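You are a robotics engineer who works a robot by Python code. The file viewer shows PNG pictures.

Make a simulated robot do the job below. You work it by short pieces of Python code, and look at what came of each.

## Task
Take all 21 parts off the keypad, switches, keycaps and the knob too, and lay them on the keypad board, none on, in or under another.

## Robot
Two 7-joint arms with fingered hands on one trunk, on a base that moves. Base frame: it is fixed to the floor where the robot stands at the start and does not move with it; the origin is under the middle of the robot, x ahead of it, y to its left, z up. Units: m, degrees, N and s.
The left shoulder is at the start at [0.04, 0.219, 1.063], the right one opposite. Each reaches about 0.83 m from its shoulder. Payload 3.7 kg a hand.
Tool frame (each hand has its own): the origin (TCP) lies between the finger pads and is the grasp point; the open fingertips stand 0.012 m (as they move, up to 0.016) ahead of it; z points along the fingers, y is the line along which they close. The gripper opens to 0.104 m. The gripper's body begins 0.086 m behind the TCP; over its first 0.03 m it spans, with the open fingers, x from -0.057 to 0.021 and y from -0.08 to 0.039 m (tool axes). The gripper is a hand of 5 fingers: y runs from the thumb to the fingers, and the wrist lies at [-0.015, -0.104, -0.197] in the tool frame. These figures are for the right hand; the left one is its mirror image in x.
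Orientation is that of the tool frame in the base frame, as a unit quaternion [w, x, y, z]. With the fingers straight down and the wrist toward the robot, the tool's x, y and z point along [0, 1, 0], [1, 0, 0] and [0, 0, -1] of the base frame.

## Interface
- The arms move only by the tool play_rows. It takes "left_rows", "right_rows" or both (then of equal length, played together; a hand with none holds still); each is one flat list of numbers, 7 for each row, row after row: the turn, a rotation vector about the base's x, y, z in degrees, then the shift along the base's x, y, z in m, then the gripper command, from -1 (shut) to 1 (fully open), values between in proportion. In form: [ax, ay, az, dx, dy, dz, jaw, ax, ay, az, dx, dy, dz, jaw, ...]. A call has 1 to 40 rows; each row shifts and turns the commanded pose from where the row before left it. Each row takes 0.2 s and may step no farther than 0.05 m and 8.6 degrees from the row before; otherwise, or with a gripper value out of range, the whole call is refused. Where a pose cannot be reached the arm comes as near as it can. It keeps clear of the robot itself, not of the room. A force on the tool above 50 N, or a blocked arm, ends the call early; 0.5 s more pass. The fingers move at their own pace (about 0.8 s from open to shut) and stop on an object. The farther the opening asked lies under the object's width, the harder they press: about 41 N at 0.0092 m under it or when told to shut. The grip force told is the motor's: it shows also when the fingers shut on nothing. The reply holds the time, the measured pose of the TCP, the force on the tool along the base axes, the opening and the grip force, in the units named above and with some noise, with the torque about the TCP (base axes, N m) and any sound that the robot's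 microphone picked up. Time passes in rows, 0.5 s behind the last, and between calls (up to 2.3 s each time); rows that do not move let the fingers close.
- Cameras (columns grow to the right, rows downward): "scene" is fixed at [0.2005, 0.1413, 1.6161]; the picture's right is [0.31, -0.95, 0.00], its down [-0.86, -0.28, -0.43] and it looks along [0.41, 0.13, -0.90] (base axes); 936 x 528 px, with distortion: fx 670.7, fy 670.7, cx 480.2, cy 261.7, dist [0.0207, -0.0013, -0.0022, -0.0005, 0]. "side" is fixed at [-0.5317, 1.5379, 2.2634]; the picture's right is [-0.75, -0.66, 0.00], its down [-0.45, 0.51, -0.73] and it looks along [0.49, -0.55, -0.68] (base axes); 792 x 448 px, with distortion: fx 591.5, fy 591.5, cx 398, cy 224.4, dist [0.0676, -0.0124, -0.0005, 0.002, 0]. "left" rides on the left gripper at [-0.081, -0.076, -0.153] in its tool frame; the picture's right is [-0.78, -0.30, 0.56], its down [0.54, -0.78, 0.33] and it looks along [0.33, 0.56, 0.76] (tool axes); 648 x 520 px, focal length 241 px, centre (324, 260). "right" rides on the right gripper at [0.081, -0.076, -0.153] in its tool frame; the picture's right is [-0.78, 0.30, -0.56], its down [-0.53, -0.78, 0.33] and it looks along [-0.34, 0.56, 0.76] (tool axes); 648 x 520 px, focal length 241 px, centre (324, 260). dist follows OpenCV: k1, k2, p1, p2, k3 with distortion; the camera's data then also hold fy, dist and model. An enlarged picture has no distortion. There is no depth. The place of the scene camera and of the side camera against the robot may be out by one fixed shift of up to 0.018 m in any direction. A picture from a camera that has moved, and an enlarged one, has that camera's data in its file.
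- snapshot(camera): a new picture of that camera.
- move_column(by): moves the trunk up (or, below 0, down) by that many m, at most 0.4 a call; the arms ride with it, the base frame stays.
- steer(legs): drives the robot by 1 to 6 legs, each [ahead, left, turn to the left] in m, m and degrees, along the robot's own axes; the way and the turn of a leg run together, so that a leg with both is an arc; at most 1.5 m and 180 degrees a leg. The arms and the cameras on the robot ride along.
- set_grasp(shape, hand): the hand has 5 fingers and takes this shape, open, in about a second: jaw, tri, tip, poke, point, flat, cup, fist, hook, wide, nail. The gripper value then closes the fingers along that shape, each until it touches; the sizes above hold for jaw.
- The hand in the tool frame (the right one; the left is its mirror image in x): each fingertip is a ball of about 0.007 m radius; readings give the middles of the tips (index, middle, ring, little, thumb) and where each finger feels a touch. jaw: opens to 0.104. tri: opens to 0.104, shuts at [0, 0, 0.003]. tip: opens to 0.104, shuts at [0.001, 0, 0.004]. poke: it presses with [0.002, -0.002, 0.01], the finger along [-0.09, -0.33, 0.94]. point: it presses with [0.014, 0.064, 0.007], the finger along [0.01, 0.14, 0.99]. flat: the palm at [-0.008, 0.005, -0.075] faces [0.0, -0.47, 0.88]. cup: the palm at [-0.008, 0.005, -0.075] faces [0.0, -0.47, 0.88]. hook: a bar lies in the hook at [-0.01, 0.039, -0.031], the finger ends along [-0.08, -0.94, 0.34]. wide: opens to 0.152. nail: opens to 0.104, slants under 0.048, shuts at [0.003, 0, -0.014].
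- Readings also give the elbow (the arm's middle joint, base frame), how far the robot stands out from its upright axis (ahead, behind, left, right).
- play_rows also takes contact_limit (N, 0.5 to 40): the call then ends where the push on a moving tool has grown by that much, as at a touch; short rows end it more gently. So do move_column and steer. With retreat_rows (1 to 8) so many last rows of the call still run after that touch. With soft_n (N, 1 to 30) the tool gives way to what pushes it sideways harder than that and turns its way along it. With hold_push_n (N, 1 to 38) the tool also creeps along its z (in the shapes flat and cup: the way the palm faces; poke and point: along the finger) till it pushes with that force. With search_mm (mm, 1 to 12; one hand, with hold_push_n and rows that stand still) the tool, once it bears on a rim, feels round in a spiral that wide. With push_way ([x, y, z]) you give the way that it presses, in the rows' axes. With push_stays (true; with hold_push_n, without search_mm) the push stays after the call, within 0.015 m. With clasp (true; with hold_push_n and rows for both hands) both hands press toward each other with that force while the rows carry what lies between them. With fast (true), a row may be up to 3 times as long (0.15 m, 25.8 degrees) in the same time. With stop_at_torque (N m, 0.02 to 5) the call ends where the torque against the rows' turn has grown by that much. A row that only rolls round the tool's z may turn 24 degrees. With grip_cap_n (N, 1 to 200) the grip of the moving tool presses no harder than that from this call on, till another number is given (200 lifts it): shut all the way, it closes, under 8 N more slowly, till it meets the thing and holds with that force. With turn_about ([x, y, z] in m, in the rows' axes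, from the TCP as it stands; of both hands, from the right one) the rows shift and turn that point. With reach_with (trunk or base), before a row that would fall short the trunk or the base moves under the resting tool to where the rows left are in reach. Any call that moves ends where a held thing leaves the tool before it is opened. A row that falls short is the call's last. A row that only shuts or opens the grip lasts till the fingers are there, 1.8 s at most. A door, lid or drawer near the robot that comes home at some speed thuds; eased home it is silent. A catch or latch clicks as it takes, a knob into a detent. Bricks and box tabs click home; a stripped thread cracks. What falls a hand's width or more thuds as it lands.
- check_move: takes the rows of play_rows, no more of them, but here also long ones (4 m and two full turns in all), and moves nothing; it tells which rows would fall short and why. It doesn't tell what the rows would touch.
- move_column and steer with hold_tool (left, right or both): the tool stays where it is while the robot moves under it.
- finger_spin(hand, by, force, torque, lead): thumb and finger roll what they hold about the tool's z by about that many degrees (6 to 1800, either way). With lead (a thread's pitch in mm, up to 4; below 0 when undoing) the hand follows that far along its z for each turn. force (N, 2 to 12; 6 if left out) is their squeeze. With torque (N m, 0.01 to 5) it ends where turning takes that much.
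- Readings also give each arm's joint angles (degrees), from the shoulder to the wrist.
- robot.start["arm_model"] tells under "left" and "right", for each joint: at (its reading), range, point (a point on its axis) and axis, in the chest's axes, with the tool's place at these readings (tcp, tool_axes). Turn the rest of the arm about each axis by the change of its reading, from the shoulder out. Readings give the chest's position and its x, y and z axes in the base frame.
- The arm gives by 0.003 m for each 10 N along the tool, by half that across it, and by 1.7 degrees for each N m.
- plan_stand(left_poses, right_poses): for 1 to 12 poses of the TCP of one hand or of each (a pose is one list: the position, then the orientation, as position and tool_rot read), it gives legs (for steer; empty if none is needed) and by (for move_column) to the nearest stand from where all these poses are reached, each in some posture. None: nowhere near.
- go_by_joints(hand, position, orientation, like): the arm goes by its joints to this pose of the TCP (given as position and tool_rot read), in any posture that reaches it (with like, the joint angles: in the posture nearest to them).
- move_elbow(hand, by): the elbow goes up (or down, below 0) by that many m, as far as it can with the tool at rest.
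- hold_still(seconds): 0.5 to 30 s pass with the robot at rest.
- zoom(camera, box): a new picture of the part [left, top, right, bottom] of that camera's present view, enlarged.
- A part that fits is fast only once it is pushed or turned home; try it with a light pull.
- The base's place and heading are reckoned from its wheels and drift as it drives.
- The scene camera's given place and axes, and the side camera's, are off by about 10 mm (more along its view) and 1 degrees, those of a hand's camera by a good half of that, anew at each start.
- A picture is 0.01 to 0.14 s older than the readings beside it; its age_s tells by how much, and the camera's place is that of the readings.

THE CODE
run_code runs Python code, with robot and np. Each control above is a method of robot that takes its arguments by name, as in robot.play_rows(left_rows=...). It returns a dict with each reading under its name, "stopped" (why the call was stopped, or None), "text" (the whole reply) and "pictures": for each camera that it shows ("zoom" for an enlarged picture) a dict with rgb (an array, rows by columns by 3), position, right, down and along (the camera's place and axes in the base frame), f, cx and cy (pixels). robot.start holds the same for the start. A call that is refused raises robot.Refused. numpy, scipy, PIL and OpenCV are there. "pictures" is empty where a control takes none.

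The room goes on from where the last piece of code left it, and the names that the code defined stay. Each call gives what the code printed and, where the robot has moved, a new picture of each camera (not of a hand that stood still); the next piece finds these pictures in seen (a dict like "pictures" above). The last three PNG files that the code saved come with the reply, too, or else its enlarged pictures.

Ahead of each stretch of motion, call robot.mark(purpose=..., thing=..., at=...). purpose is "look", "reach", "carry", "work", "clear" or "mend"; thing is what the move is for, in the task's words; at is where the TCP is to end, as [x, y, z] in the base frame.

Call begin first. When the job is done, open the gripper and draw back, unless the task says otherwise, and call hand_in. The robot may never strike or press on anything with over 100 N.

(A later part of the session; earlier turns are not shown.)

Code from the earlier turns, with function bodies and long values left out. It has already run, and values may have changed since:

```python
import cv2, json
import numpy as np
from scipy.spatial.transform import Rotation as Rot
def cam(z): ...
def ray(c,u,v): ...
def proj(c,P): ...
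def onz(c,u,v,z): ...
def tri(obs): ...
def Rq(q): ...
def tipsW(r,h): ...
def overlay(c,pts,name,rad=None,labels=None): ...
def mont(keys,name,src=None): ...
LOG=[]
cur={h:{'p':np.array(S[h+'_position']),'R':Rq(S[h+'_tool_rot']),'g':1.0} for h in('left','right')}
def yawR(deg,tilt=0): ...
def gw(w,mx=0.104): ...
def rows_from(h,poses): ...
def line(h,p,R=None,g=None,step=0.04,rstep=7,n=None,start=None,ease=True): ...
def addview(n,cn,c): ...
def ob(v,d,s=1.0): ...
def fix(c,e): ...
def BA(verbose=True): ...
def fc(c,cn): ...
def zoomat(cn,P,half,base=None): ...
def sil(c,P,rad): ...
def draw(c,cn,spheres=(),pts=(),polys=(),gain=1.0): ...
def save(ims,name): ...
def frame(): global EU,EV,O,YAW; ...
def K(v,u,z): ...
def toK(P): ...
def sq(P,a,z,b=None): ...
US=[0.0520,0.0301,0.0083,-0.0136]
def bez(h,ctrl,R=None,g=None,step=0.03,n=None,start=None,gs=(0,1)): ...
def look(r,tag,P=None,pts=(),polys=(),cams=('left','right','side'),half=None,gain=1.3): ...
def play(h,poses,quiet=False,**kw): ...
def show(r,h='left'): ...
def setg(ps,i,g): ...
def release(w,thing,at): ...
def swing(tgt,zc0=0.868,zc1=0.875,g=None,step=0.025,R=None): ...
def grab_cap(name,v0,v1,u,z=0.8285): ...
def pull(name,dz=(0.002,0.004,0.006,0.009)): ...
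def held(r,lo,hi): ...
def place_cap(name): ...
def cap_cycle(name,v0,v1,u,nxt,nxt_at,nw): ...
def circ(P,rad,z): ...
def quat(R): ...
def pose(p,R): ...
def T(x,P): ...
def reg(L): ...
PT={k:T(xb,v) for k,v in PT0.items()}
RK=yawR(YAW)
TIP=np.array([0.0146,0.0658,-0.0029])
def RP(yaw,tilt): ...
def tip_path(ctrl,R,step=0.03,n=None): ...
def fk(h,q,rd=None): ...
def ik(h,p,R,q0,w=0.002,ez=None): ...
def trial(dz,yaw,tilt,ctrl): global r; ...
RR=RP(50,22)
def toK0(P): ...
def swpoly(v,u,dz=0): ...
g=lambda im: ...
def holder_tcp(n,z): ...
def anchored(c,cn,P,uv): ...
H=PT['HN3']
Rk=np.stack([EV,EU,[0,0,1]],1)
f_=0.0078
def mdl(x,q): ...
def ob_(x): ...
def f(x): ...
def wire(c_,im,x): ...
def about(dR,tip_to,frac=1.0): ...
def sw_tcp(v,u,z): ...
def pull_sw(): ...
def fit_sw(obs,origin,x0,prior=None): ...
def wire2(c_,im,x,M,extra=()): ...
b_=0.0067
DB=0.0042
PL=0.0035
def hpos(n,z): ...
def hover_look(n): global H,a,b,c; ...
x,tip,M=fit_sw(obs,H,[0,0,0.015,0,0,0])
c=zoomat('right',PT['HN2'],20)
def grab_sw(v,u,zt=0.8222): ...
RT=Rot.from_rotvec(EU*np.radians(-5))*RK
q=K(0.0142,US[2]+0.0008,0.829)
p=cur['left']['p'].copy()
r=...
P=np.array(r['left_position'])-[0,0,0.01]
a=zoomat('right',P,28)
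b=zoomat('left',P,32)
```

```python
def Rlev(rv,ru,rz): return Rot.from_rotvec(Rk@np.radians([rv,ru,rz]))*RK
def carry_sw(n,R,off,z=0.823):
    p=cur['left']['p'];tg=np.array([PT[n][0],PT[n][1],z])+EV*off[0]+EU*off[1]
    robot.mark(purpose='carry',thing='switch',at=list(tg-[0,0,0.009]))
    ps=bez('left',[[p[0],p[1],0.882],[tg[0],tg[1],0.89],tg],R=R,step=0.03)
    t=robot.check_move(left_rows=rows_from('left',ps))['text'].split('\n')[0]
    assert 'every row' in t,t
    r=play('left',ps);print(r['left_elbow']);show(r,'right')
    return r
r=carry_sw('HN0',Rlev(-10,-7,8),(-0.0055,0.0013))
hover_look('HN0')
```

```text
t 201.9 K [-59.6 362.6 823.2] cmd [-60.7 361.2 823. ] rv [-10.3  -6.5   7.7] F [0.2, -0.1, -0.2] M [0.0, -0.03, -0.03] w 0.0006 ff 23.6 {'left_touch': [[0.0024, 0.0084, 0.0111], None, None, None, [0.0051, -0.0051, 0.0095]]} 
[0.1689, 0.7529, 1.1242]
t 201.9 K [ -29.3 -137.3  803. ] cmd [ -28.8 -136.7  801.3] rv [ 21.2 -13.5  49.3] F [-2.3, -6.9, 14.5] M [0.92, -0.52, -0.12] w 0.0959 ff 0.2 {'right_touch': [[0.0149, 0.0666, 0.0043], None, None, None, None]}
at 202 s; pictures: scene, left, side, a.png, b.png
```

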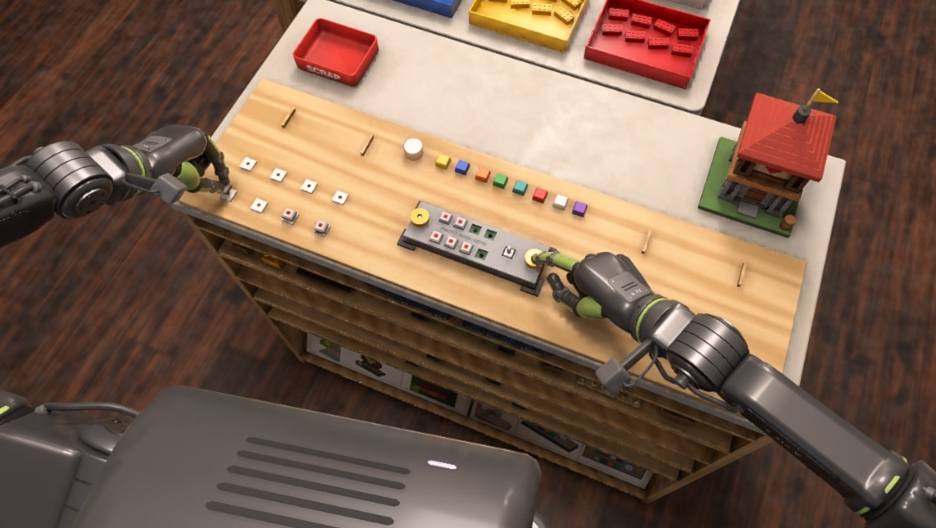

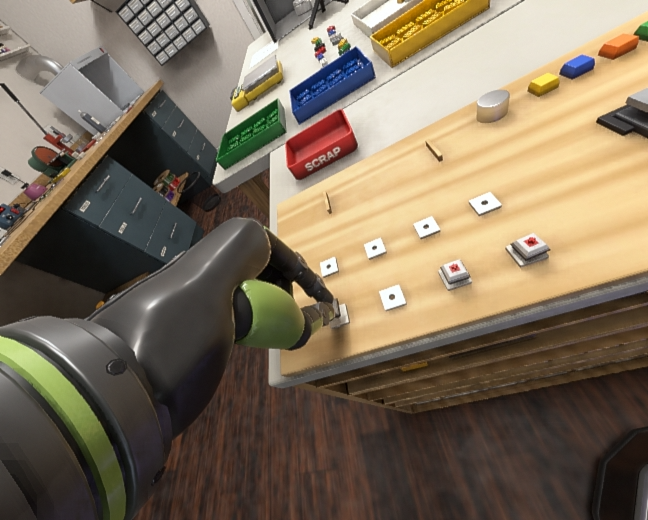

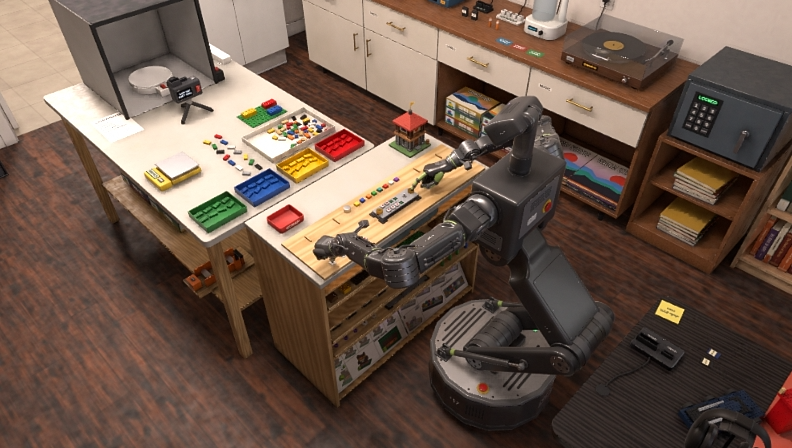

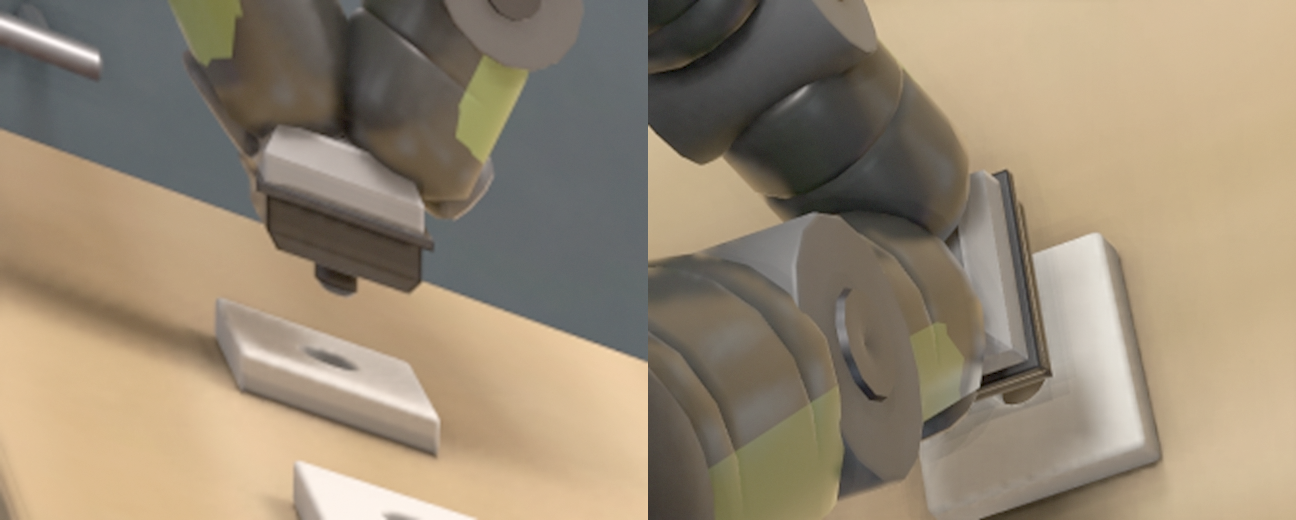

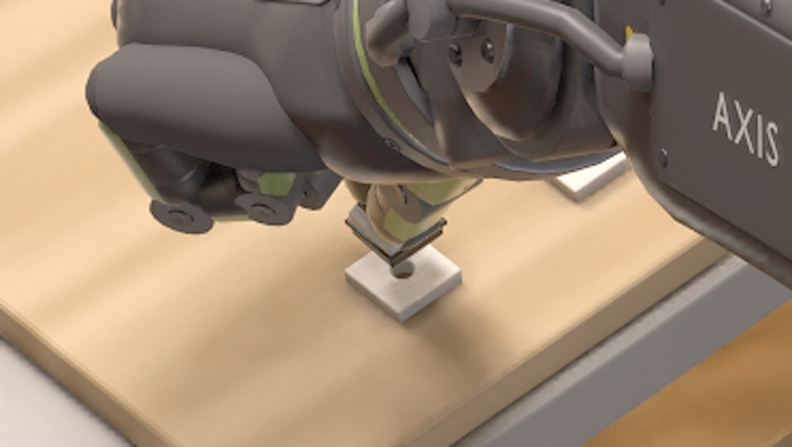

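```python
def fit_hover(rh,rNR,rFR,rbNR,rbFR,rpost,lcorner,lFR,lNR,sh,sFL,sNL,sNR):
    global x,tip,M
    cr=anchored(a,'right',H,rh);cl=anchored(b,'left',H-EV*0.009-EU*0.009,lcorner)
    obs=[(cr,(-f_,-f_,0),rNR,2),(cr,(f_,-f_,0),rFR,2),(cr,(-b_,-b_,-DB),rbNR,3),(cr,(b_,-b_,-DB),rbFR,3),(cr,(0,0,-DB-PL),rpost,1.5),
    (cl,(f_,-f_,0.0008),lFR,3),(cl,(-f_,-f_,0.0008),lNR,3)]
    if sh is not None:
        cd=anchored(c,'side',H,sh)
        obs+=[(cd,(f_,f_,0.0005),sFL,1.2),(cd,(-f_,f_,0.0005),sNL,1.2),(cd,(-f_,-f_,0.0005),sNR,1.2)]
    obs=[o for o in obs if o[2] is not None]
    x,tip,M=fit_sw(obs,H,[0,0,0.015,0,0,0],prior=10)
    ex=[sq(H,0.018,0.797),np.array([H,H+[0,0,0.01]])]
    save([wire2(cr,a['rgb'],x,M,ex),wire2(cl,b['rgb'],x,M,ex)],'a.png')
    if sh is not None:
        im=wire2(cd,c['rgb'],x,M,ex)[170:340,300:500];save([cv2.resize(im,None,fx=2,fy=2,interpolation=cv2.INTER_CUBIC)],'b.png')
    print('tcp - hole for a hit',(toK(np.array(r['left_position']))-toK(tip))*1000)
fit_hover((331,358),(257,190),(433,249),(277,247),(415,293),(337,287),(496,444),(352,172),(389,367),(403,269),(345,222),(393,254),(444,224))
```

```text
centre [-0.0289  0.4629 14.3766] rot [-1.6648 -2.2915 -0.8185] post [0.2773 0.237  6.686 ] res [ 0.4  1.5  0.1  0.3 -2.4 -1.6  1.5 -1.2 -0.7 -0.1  0.3 -0.9  0.2  0.3 -0.8 -0.2 -1.9  6.3  2.6 -0.9]
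tcp - hole for a hit [-4.6622  2.5207 19.5401]
at 202 s; pictures: a.png, b.png
```

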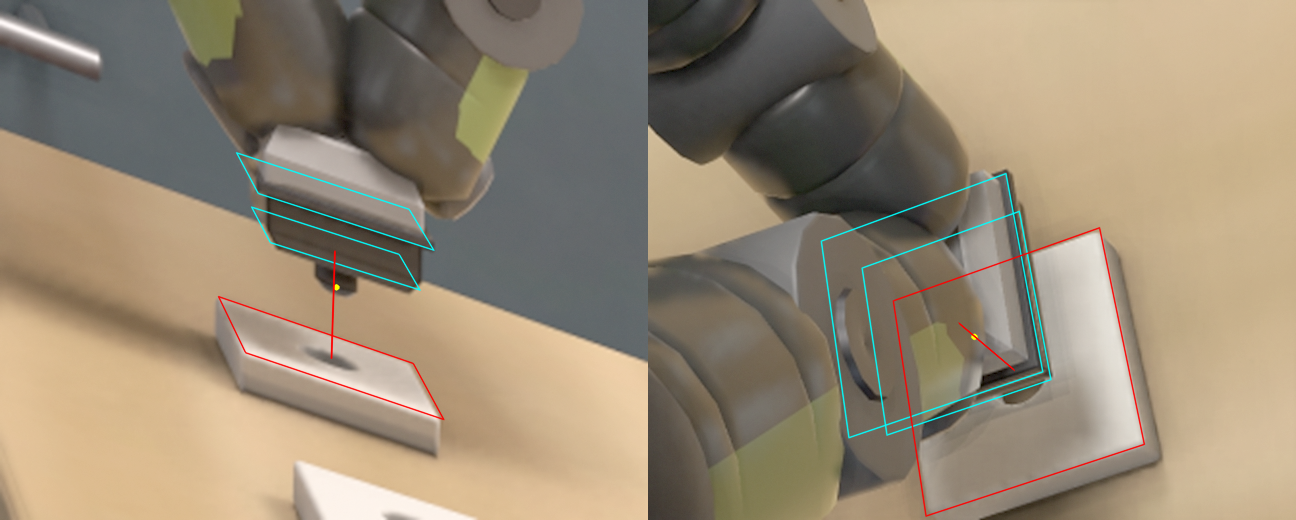

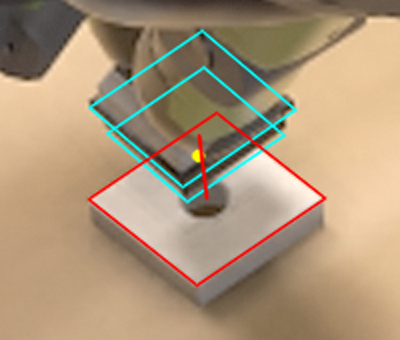

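```python
def seat(n,dv=0,du=0):
    h=(tip-H)[2];d=toK(tip)-toK(H)
    p=cur['left']['p']-EV*(d[0]-dv)-EU*(d[1]-du);Rn=cur['left']['R']
    tot=h+PL+0.002
    print('expect seat at',LOG[-1]['left_position'][2]-h-PL)
    r=play('left',[(p-[0,0,tot*s],Rn,-1) for s in(0.3,0.6,0.82,1.0)],contact_limit=2.5)
    return r
r=seat('HN0',0.0002,0.0003)
hover_look('HN0')
```

```text
expect seat at 0.8130140039313883
t 203.3 K [-61.1 362.2 813.5] cmd [-60.8 361.2 813.5] rv [-10.3  -6.5   7.7] F [-0.4, -0.4, 1.2] M [0.01, 0.01, 0.01] w 0.0006 ff 23.7 {'left_touch': [[0.0034, 0.0096, 0.0111], None, None, None, [0.0052, -0.0055, 0.0095]]} STOP stopped in row 4 (left hand): the force on the tool changed by as much as was asked; the commanded pose now lies on the row's line, as far along as the tool got
at 203 s; pictures: scene, right, left, side, a.png, b.png
```

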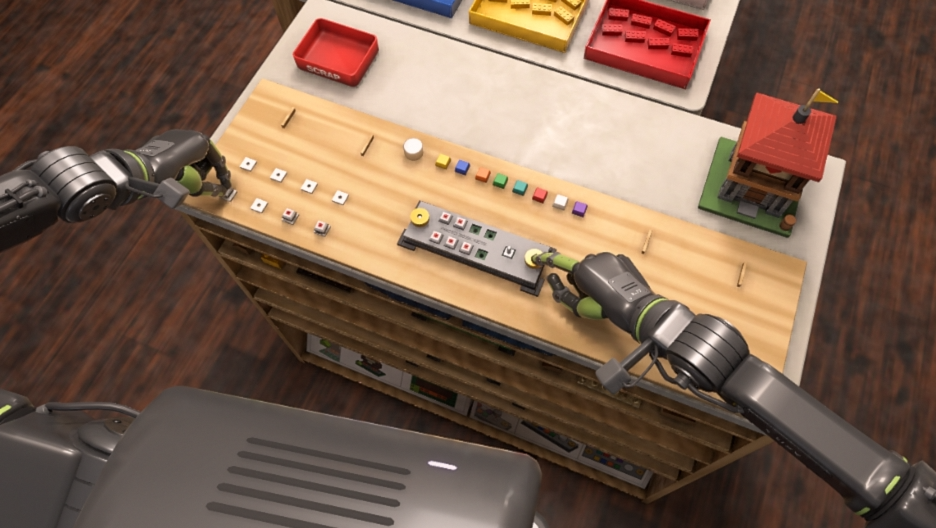

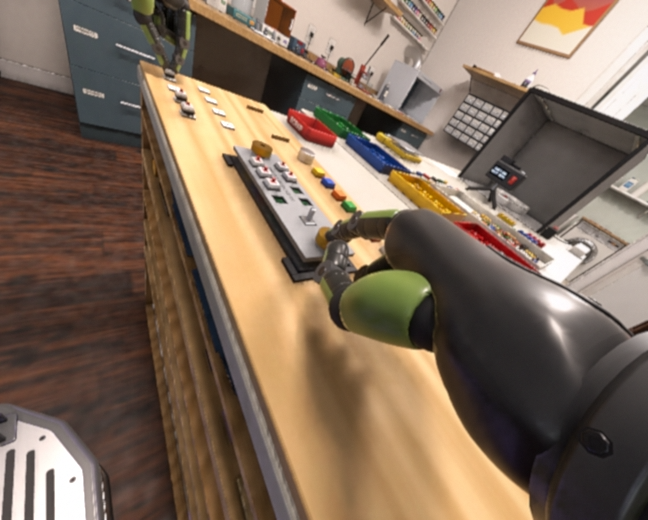

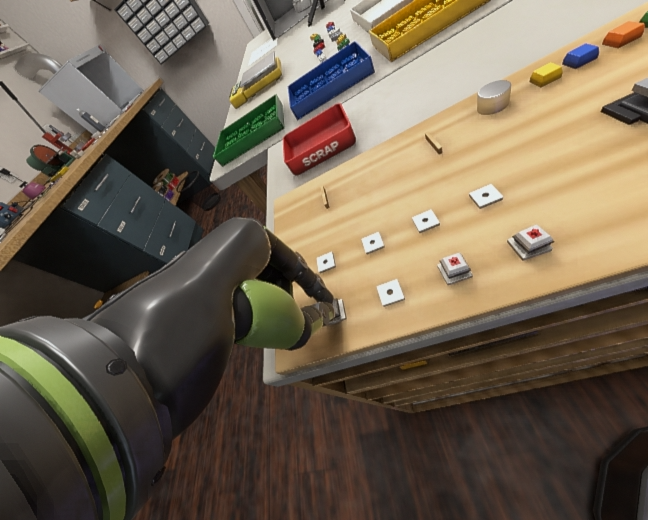

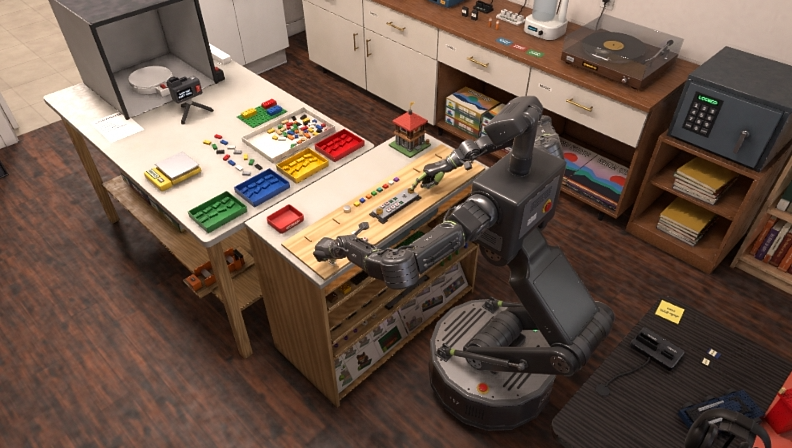

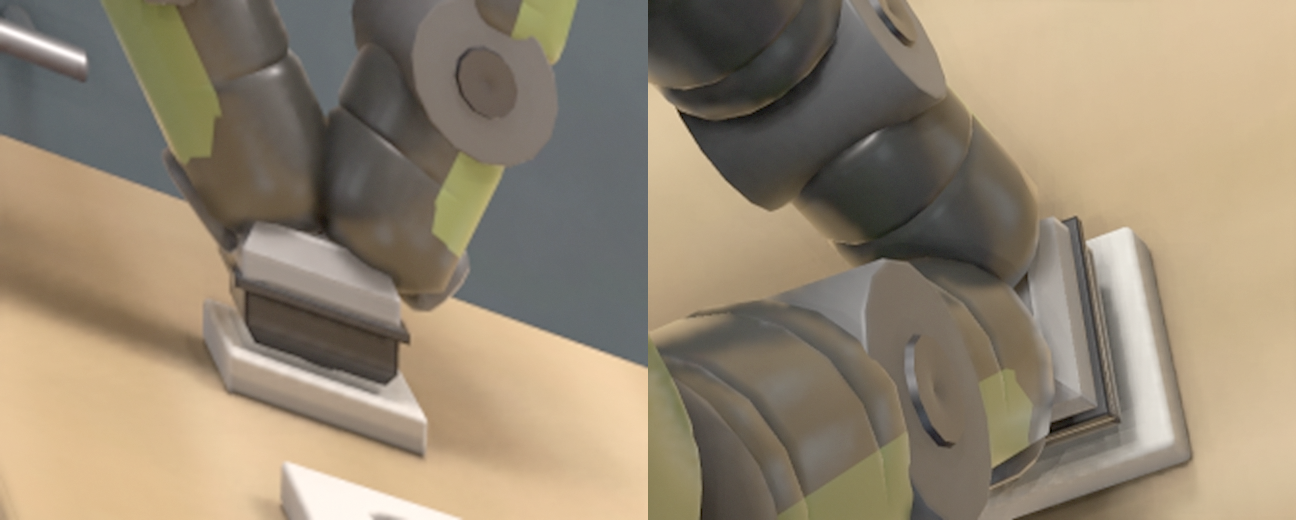

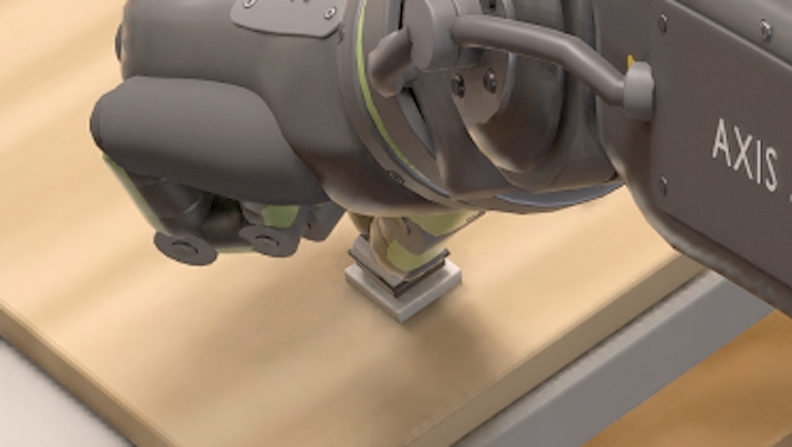

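```python
r=release(0.0165,'switch',None);show(r)
cur['right']={'p':np.array(r['right_position']),'R':Rq(r['right_tool_rot']),'g':1.0}
t0=cur['right']['p']+cur['right']['R'].apply(TIP);print('tip',toK(t0))
ps=tip_path([t0+[0,0,0.04],K(0,-0.027,0.868),K(0,-0.027,0.834)],RR,n=7)
robot.mark(purpose='reach',thing='keypad',at=list(ps[-1][0]-[0,0,0.013]))
print(robot.check_move(right_rows=rows_from('right',ps))['text'].split('\n')[0])
r=play('right',ps)
t1=tipsW(r,'right');print([toK(t) for t in t1[[0,4]]])
a=zoomat('scene',K(0,-0.03,0.82),50);b=zoomat('right',K(0,-0.03,0.82),54)
save([a['rgb'],g(b['rgb'])],'a.png')
```

```text
t 204.6 K [-61.  362.1 813.3] cmd [-60.8 361.2 813.5] rv [-10.3  -6.5   7.7] F [-0.6, -0.2, 0.0] M [0.01, -0.03, 0.05] w 0.0187 ff 0.0 {} 
tip [ 0.0011 -0.0843  0.831 ]
every row is in reach
t 206.4 K [-32.2 -76.6 799.7] cmd [-31.1 -81.4 808.9] rv [18.7 -8.7 49.4] F [-0.2, -1.2, 1.9] M [0.06, -0.05, -0.04] w 0.096 ff 0.0 {'right_touch': [None, [-0.012, 0.0195, -0.0225], [-0.0293, 0.0174, -0.0295], None, None]} 
[array([-0.0024, -0.0237,  0.8186]), array([-0.0255, -0.0536,  0.837 ])]
at 206 s; pictures: scene, right, left, side, a.png
```

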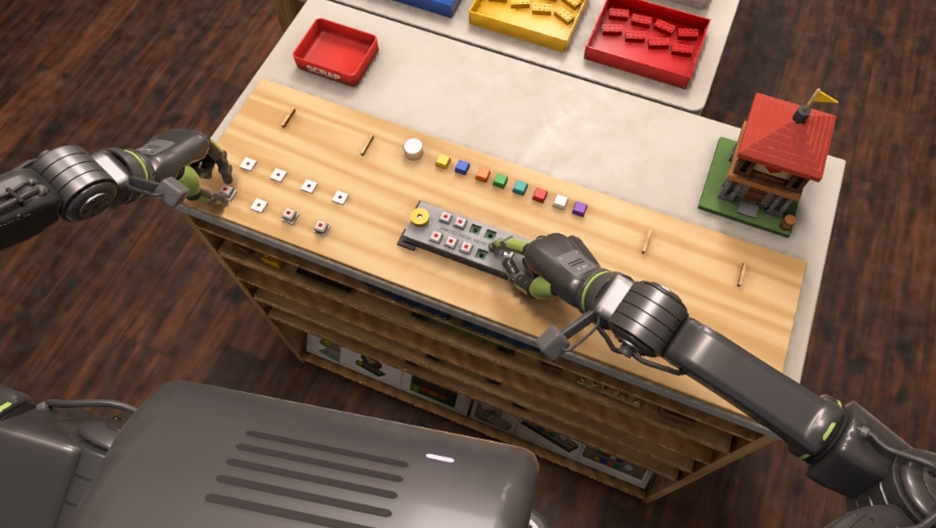

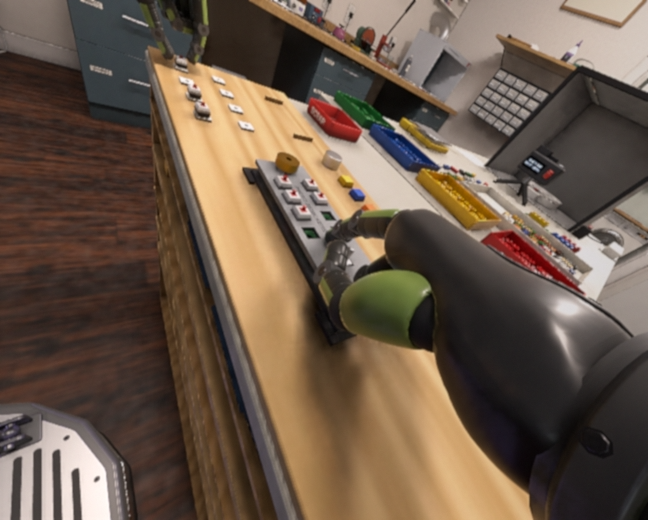

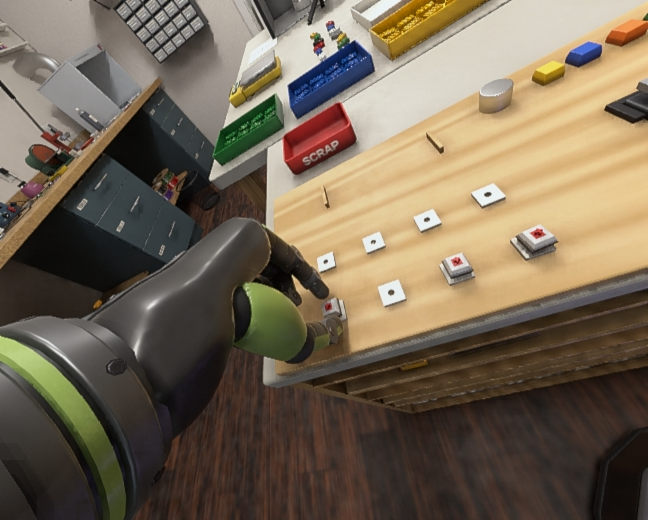

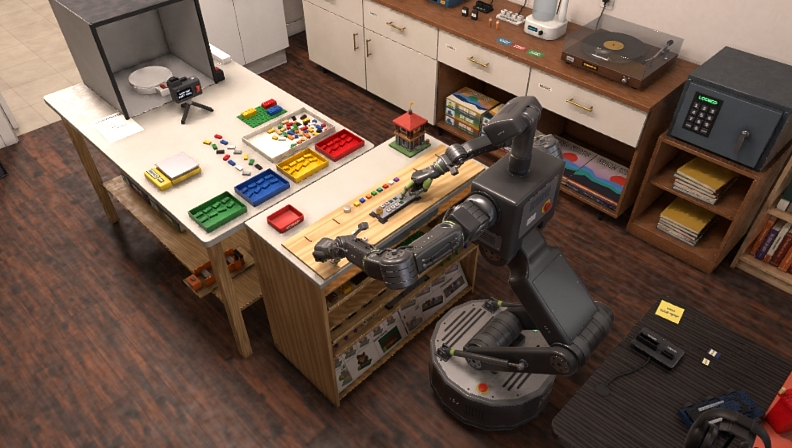

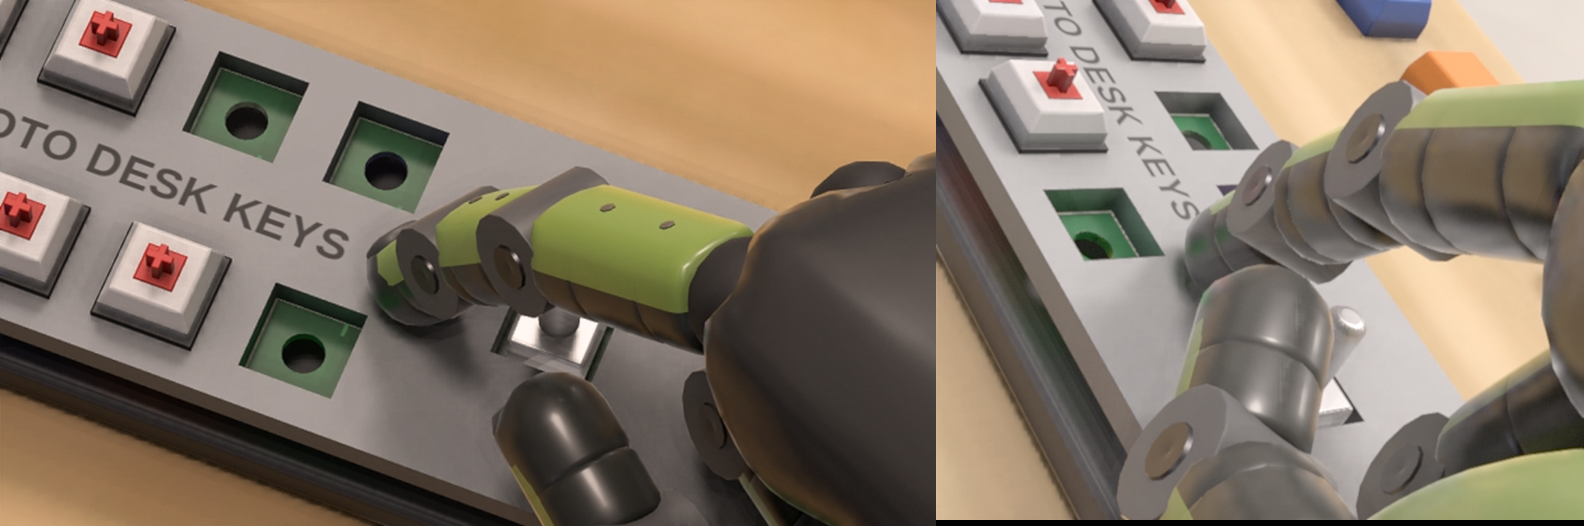

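```python
cur['right']={'p':np.array(r['right_position']),'R':Rq(r['right_tool_rot']),'g':1.0}
t0=cur['right']['p']+cur['right']['R'].apply(TIP)
Rn=Rot.from_rotvec(EV*np.radians(-5))*cur['right']['R']
ps=tip_path([t0+EV*0.001-EU*0.001+[0,0,0.001]],Rn,n=2)
ps+=[ps[-1]]*4
robot.mark(purpose='work',thing='keypad',at=list(ps[-1][0]))
r=play('right',ps,hold_push_n=14,push_way=[0,0,-1],push_stays=True)
print([toK(t) for t in tipsW(r,'right')[[0,4]]])
RS=RT
def go_sw(v,u,dv=-0.0015,du=0.0):
    tg=K(v+dv,u+du,0.837)
    robot.mark(purpose='reach',thing='switch',at=list(tg-[0,0,0.012]))
    ps=swing(tg,zc0=0.885,zc1=0.89,step=0.03,R=RT)
    t=robot.check_move(left_rows=rows_from('left',ps+[(tg-[0,0,0.014],RT,ps[-1][2])]))['text'].split('\n')[0]
    assert 'every row' in t,t
    r=play('left',ps);show(r,'right')
    P=K(v,u,0.82)
    global a,b
    a=zoomat('right',P,32);b=zoomat('left',P,32)
    save([g(a['rgb']),draw(b,'left',polys=swpoly(v,u),gain=1.6)],'a.png')
    return r
r=go_sw(0.016,US[1])
```

```text
t 208.1 K [-30.7 -79.6 798.9] cmd [-30.7 -79.6 798.9] rv [14.7 -7.7 49.9] F [-1.1, -3.0, 13.5] M [0.45, -0.45, 0.01] w 0.0001 ff 0.1 {'right_touch': [[0.0121, 0.07, 0.0043], [-0.0121, 0.0197, -0.024], None, None, None]} 
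[array([-0.001 , -0.022 ,  0.8153]), array([-0.0247, -0.0541,  0.8347])]
t 211.2 K [ 15.5  31.5 837.3] cmd [ 14.5  30.1 837. ] rv [-0.3 -4.9 -0.1] F [-0.4, 0.7, -0.6] M [-0.01, 0.0, -0.01] w 0.0172 ff 0.0 {} 
t 211.2 K [-30.3 -79.7 799.3] cmd [-30.7 -79.6 798.9] rv [15.2 -7.9 50. ] F [-1.8, 0.1, 13.9] M [0.71, -0.56, 0.0] w 0.0001 ff 0.1 {'right_touch': [[0.0107, 0.0683, 0.0045], [-0.0123, 0.02, -0.0239], None, None, None]}
at 211 s; pictures: scene, right, left, side, a.png
```

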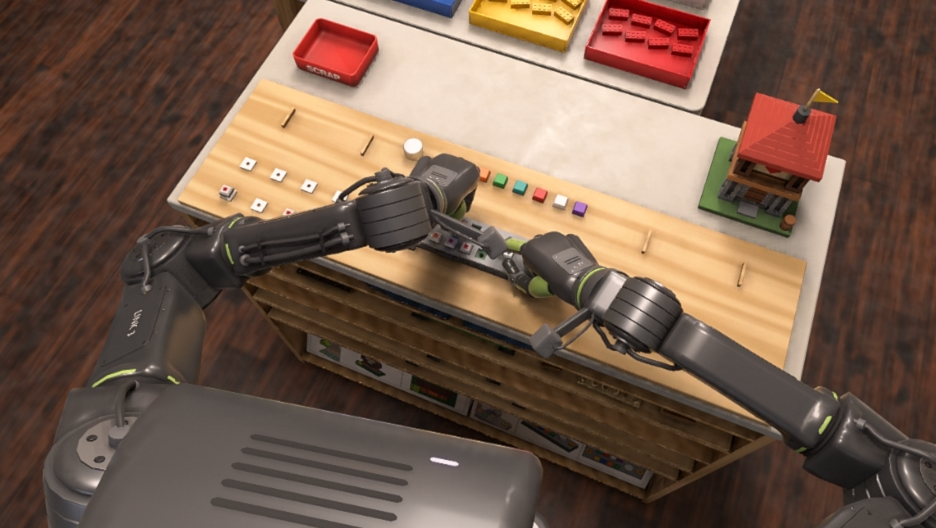

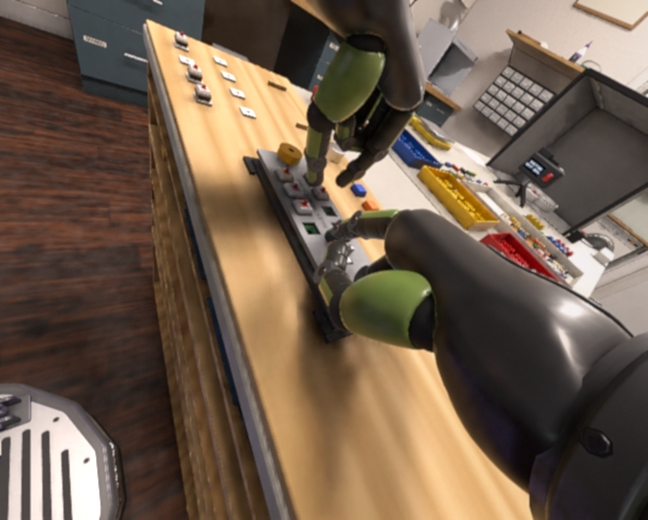

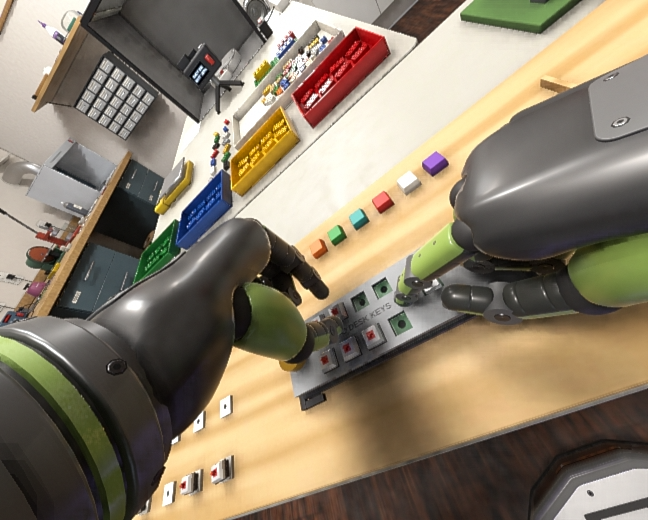

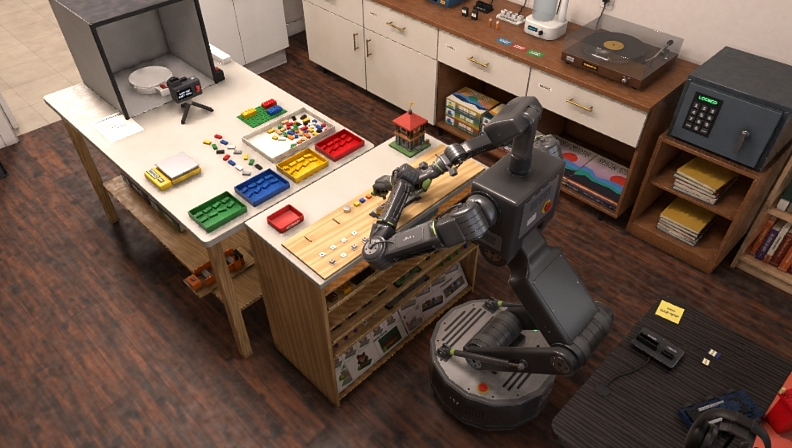

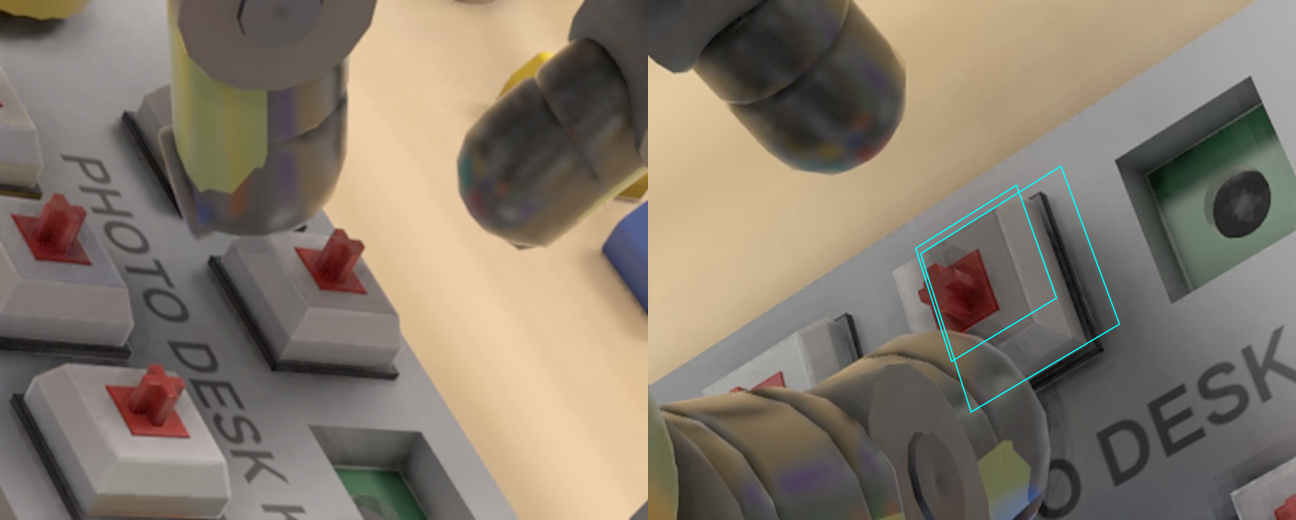

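```python
r=LOG[-1]
P=K(0.016,US[1],0.82)
a=zoomat('right',P,32);b=zoomat('left',P,32)
save([g(a['rgb']),draw(b,'left',polys=swpoly(0.016,US[1]),gain=1.6)],'a.png')
s=robot.snapshot(camera='scene')['pictures']['scene']
save([s['rgb']],'b.png')
show(r);show(r,'right')
```

```text
t 211.2 K [ 15.5  31.5 837.3] cmd [ 14.5  30.1 837. ] rv [-0.3 -4.9 -0.1] F [-0.4, 0.7, -0.6] M [-0.01, 0.0, -0.01] w 0.0172 ff 0.0 {} 
t 211.2 K [-30.3 -79.7 799.3] cmd [-30.7 -79.6 798.9] rv [15.2 -7.9 50. ] F [-1.8, 0.1, 13.9] M [0.71, -0.56, 0.0] w 0.0001 ff 0.1 {'right_touch': [[0.0107, 0.0683, 0.0045], [-0.0123, 0.02, -0.0239], None, None, None]}
at 211 s; pictures: a.png, b.png
```

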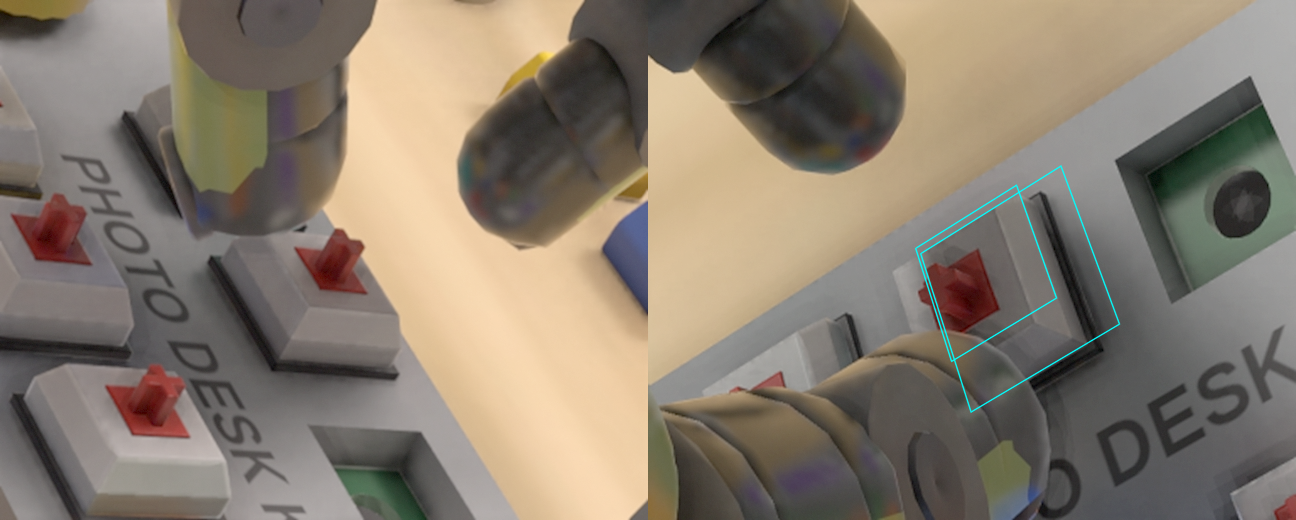

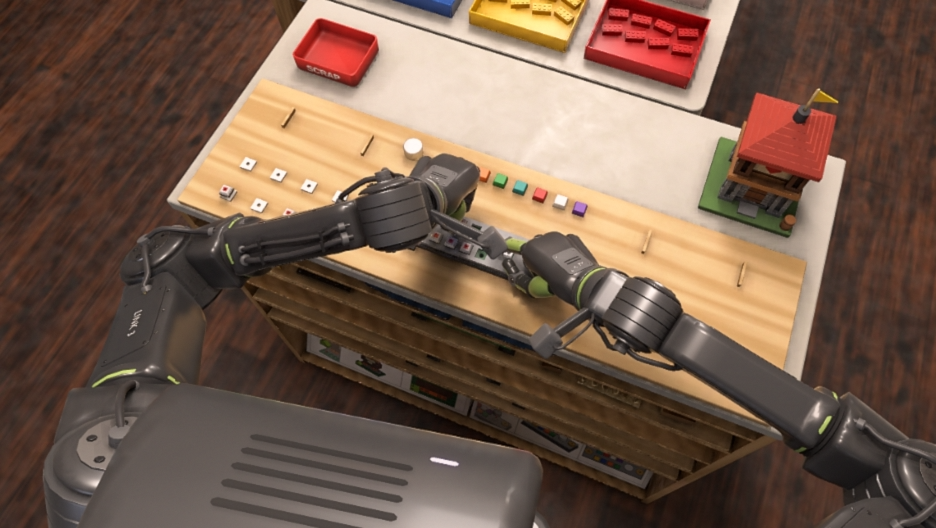

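```python
for rr in LOG[-16:]:
    try:
        rv=(Rq(rr['left_tool_rot'])*RK.inv()).as_rotvec(degrees=True)
        print(rr['t'],np.round(toK(np.array(rr['left_position']))*1000,1),np.round(rv,1),rr['left_force'],rr['left_grip_width'],rr['left_finger_force'],rr.get('left_touch'),rr['stopped'],[ (k,v) for k,v in rr.items() if 'sound' in k or 'hear' in k])
    except Exception as e: print(e)
```

```text
183.0 [ 16.3  12.8 845.5] [ 0.2 -0.1  0. ] [0.5, -0.9, -0.1] 0.0149 0.0 None None []
185.6 [ 15.8  12.8 836.4] [ 0.2 -0.1  0. ] [0.2, -0.2, 0.3] 0.0104 5.7 None None []
187.4 [ 15.3   8.8 828. ] [ 0.2 -0.1  0. ] [1.1, -0.8, 1.4] 0.0062 0.1 [[-0.0013, 0.0073, 0.0079], None, None, None, None] stopped in row 5 (left hand): the force on the tool changed by as much as was asked; the commanded pose now lies on the row's line, as far along as the tool got []
188.5 [ 16.3   9.1 825.9] [ 0.2 -0.2 -0.1] [1.1, -0.1, 6.5] 0.0048 6.2 [[-0.001, 0.0063, 0.0079], None, None, None, [0.0003, -0.0043, 0.0082]] None []
189.6 [ 15.9   9.3 827.4] [ 0.2 -0.3 -0.1] [0.4, 0.0, 7.2] 0.0033 5.2 [[0.0004, 0.0069, 0.0084], None, None, None, [0.0, -0.0019, 0.0067]] None []
190.5 [ 13.5  11.3 827.4] [-0.5 -4.7 -0.1] [-0.5, -0.3, 1.1] 0.0154 0.0 None None []
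191.7 [ 15.7  10.4 826.4] [-0.2 -5.2 -0.1] [0.3, -0.1, 0.6] 0.0177 0.1 [None, None, None, None, [-0.0041, -0.0193, 0.0121]] stopped in row 4 (left hand): the force on the tool changed by as much as was asked; the commanded pose now lies on the row's line, as far along as the tool got []
194.1 [ 14.1  10.5 824.9] [-0.4 -5.5  0. ] [-0.9, 0.5, 4.8] 0.0009 10.5 [[0.0021, 0.0084, 0.0096], None, None, None, [0.0033, -0.0058, 0.0087]] None []
196.5 [ 14.   11.  831.9] [-0.3 -5.3 -0.1] [1.6, -1.1, 1.7] 0.0007 24.1 [[0.0028, 0.0089, 0.0114], None, None, None, [0.0065, -0.0053, 0.0088]] None [('heard', 'pop')]
198.2 [ 14.3  10.5 839.4] [-0.2 -5.2 -0.1] [-0.3, -0.5, -0.2] 0.0006 23.9 [[0.0033, 0.0092, 0.0111], None, None, None, [0.0045, -0.0052, 0.0088]] None []
201.9 [-59.6 362.6 823.2] [-10.3  -6.5   7.7] [0.2, -0.1, -0.2] 0.0006 23.6 [[0.0024, 0.0084, 0.0111], None, None, None, [0.0051, -0.0051, 0.0095]] None []
203.3 [-61.1 362.2 813.5] [-10.3  -6.5   7.7] [-0.4, -0.4, 1.2] 0.0006 23.7 [[0.0034, 0.0096, 0.0111], None, None, None, [0.0052, -0.0055, 0.0095]] stopped in row 4 (left hand): the force on the tool changed by as much as was asked; the commanded pose now lies on the row's line, as far along as the tool got []
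204.6 [-61.  362.1 813.3] [-10.3  -6.5   7.7] [-0.6, -0.2, 0.0] 0.0187 0.0 None None []
206.4 [-59.  363.1 811.6] [-10.4  -6.4   7.8] [0.4, -0.5, -0.5] 0.0172 0.0 None None []
208.1 [-59.7 362.6 812.7] [-10.3  -6.3   7.7] [-0.1, 0.5, -0.3] 0.0172 0.1 None None []
211.2 [ 15.5  31.5 837.3] [-0.3 -4.9 -0.1] [-0.4, 0.7, -0.6] 0.0172 0.0 None None []
at 211 s; pictures: none, as the robot has not moved
```

```python
def desc(v,u,R=None,w=0.0165):
    R=RT if R is None else R
    G=gw(w)
    return play('left',[(K(v,u,z),R,G) for z in (0.831,0.827,0.825,0.823,0.8215)],contact_limit=5)
def shut(v,u,R=None,w=0.0165,z=0.8218):
    R=RT if R is None else R
    G=gw(w)
    r=play('left',[(K(v,u,zz),R,G) for zz in (0.824,z,z)]+[(K(v,u,z),R,-1)]*4,grip_cap_n=24)
    if r['stopped']:
        r=play('left',[(K(v,u,z),R,-1)]*4,grip_cap_n=24)
    return r
def pull(v,u,R=None):
    R=RT if R is None else R
    robot.mark(purpose='work',thing='switch',at=list(K(v,u,0.84)))
    r=play('left',[(K(v,u,z),R,-1) for z in (0.8225,0.8235,0.825,0.8265,0.828,0.8295)])
    if held(r,0.011,0.018) and r['left_force'][2]>-8:
        r=play('left',[(K(v,u,z),R,-1) for z in (0.832,0.836,0.840)],contact_limit=10)
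    return r
vv,uu=0.0142,US[1]+0.0008
r=desc(vv,uu)
t=r.get('left_touch')
if r['left_position'][2]<0.8272:
    r=shut(vv,uu)
P=K(0.016,US[1],0.82)
a=zoomat('right',P,32);b=zoomat('left',P,32)
save([g(a['rgb']),g(b['rgb'])],'a.png')
```

```text
t 212.8 K [ 15.4  31.1 826.6] cmd [ 14.2  30.9 826.6] rv [-0.3 -4.9 -0.1] F [0.2, -0.4, 1.3] M [-0.03, 0.01, 0.05] w 0.0176 ff 0.1 {'left_touch': [None, None, None, None, [-0.0045, -0.0189, 0.012]]} STOP stopped in row 5 (left hand): the force on the tool changed by as much as was asked; the commanded pose now lies on the row's line, as far along as the tool got
t 215.1 K [ 16.6  30.7 823.7] cmd [ 14.2  30.9 821.8] rv [-0.3 -5.2 -0.1] F [-0.6, 2.7, 7.2] M [-0.02, 0.04, 0.06] w 0.0 ff 11.5 {'left_touch': [[0.0007, 0.0061, 0.0096], None, None, None, [0.0032, -0.0069, 0.0076]]}
at 215 s; pictures: scene, left, side, a.png
```

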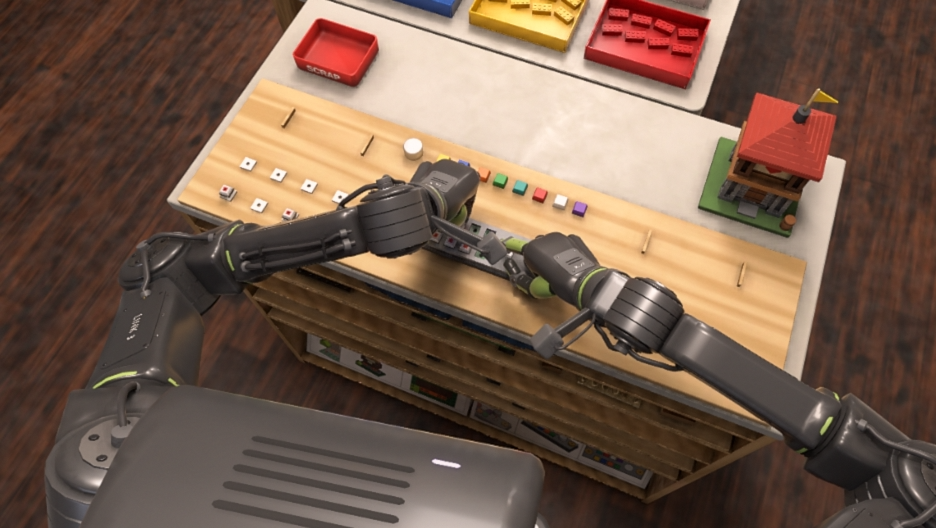

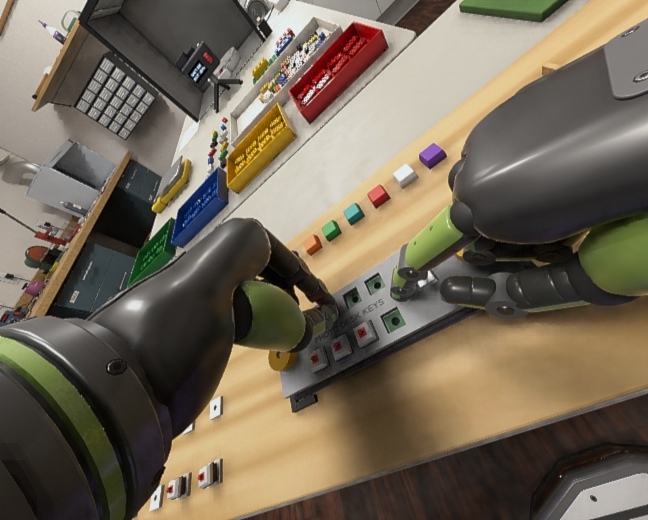

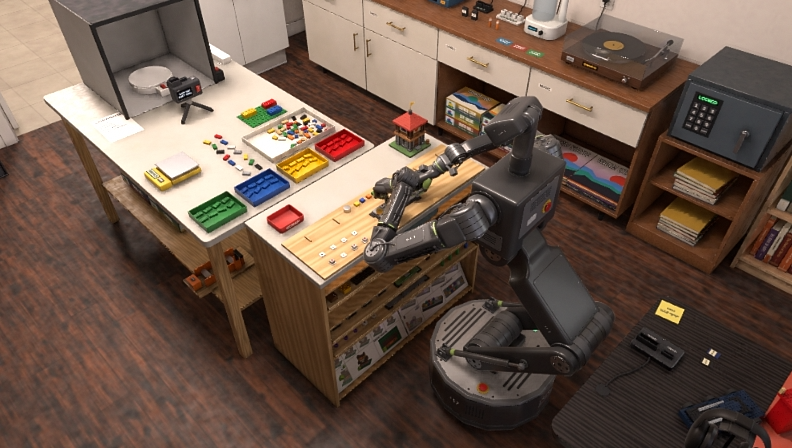

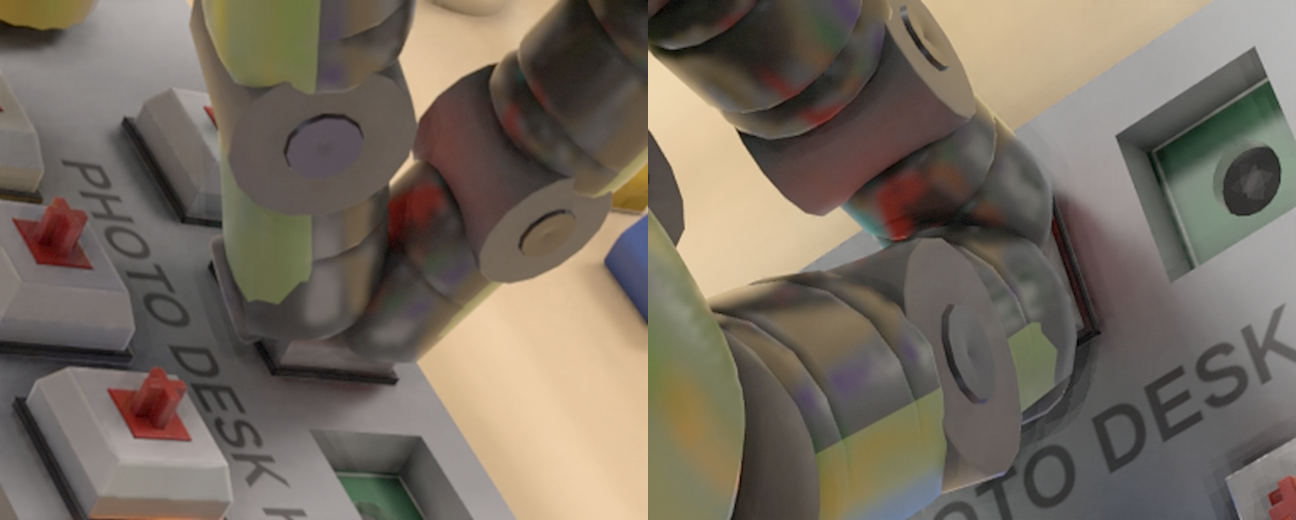

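```python
r=pull(vv,uu)
P=K(0.016,US[1],0.826)
a=zoomat('right',P,32);b=zoomat('left',P,32)
save([g(a['rgb']),g(b['rgb'])],'a.png')
```

```text
t 216.8 K [ 18.2  29.8 826.1] cmd [ 14.2  30.9 829.5] rv [-0.6 -4.8 -0.5] F [4.8, -7.0, -6.7] M [-0.11, -0.08, -0.03] w 0.0 ff 24.2 {'left_touch': [[0.002, 0.006, 0.0105], None, None, None, [0.0076, -0.0072, 0.0089]]} 
t 218.7 K [ 14.6  30.8 840. ] cmd [ 14.2  30.9 840. ] rv [-0.4 -4.9 -0.1] F [0.2, -0.1, -0.2] M [0.01, -0.01, 0.02] w 0.0 ff 23.8 {'heard': 'pop'}
at 219 s; pictures: scene, left, side, a.png
```

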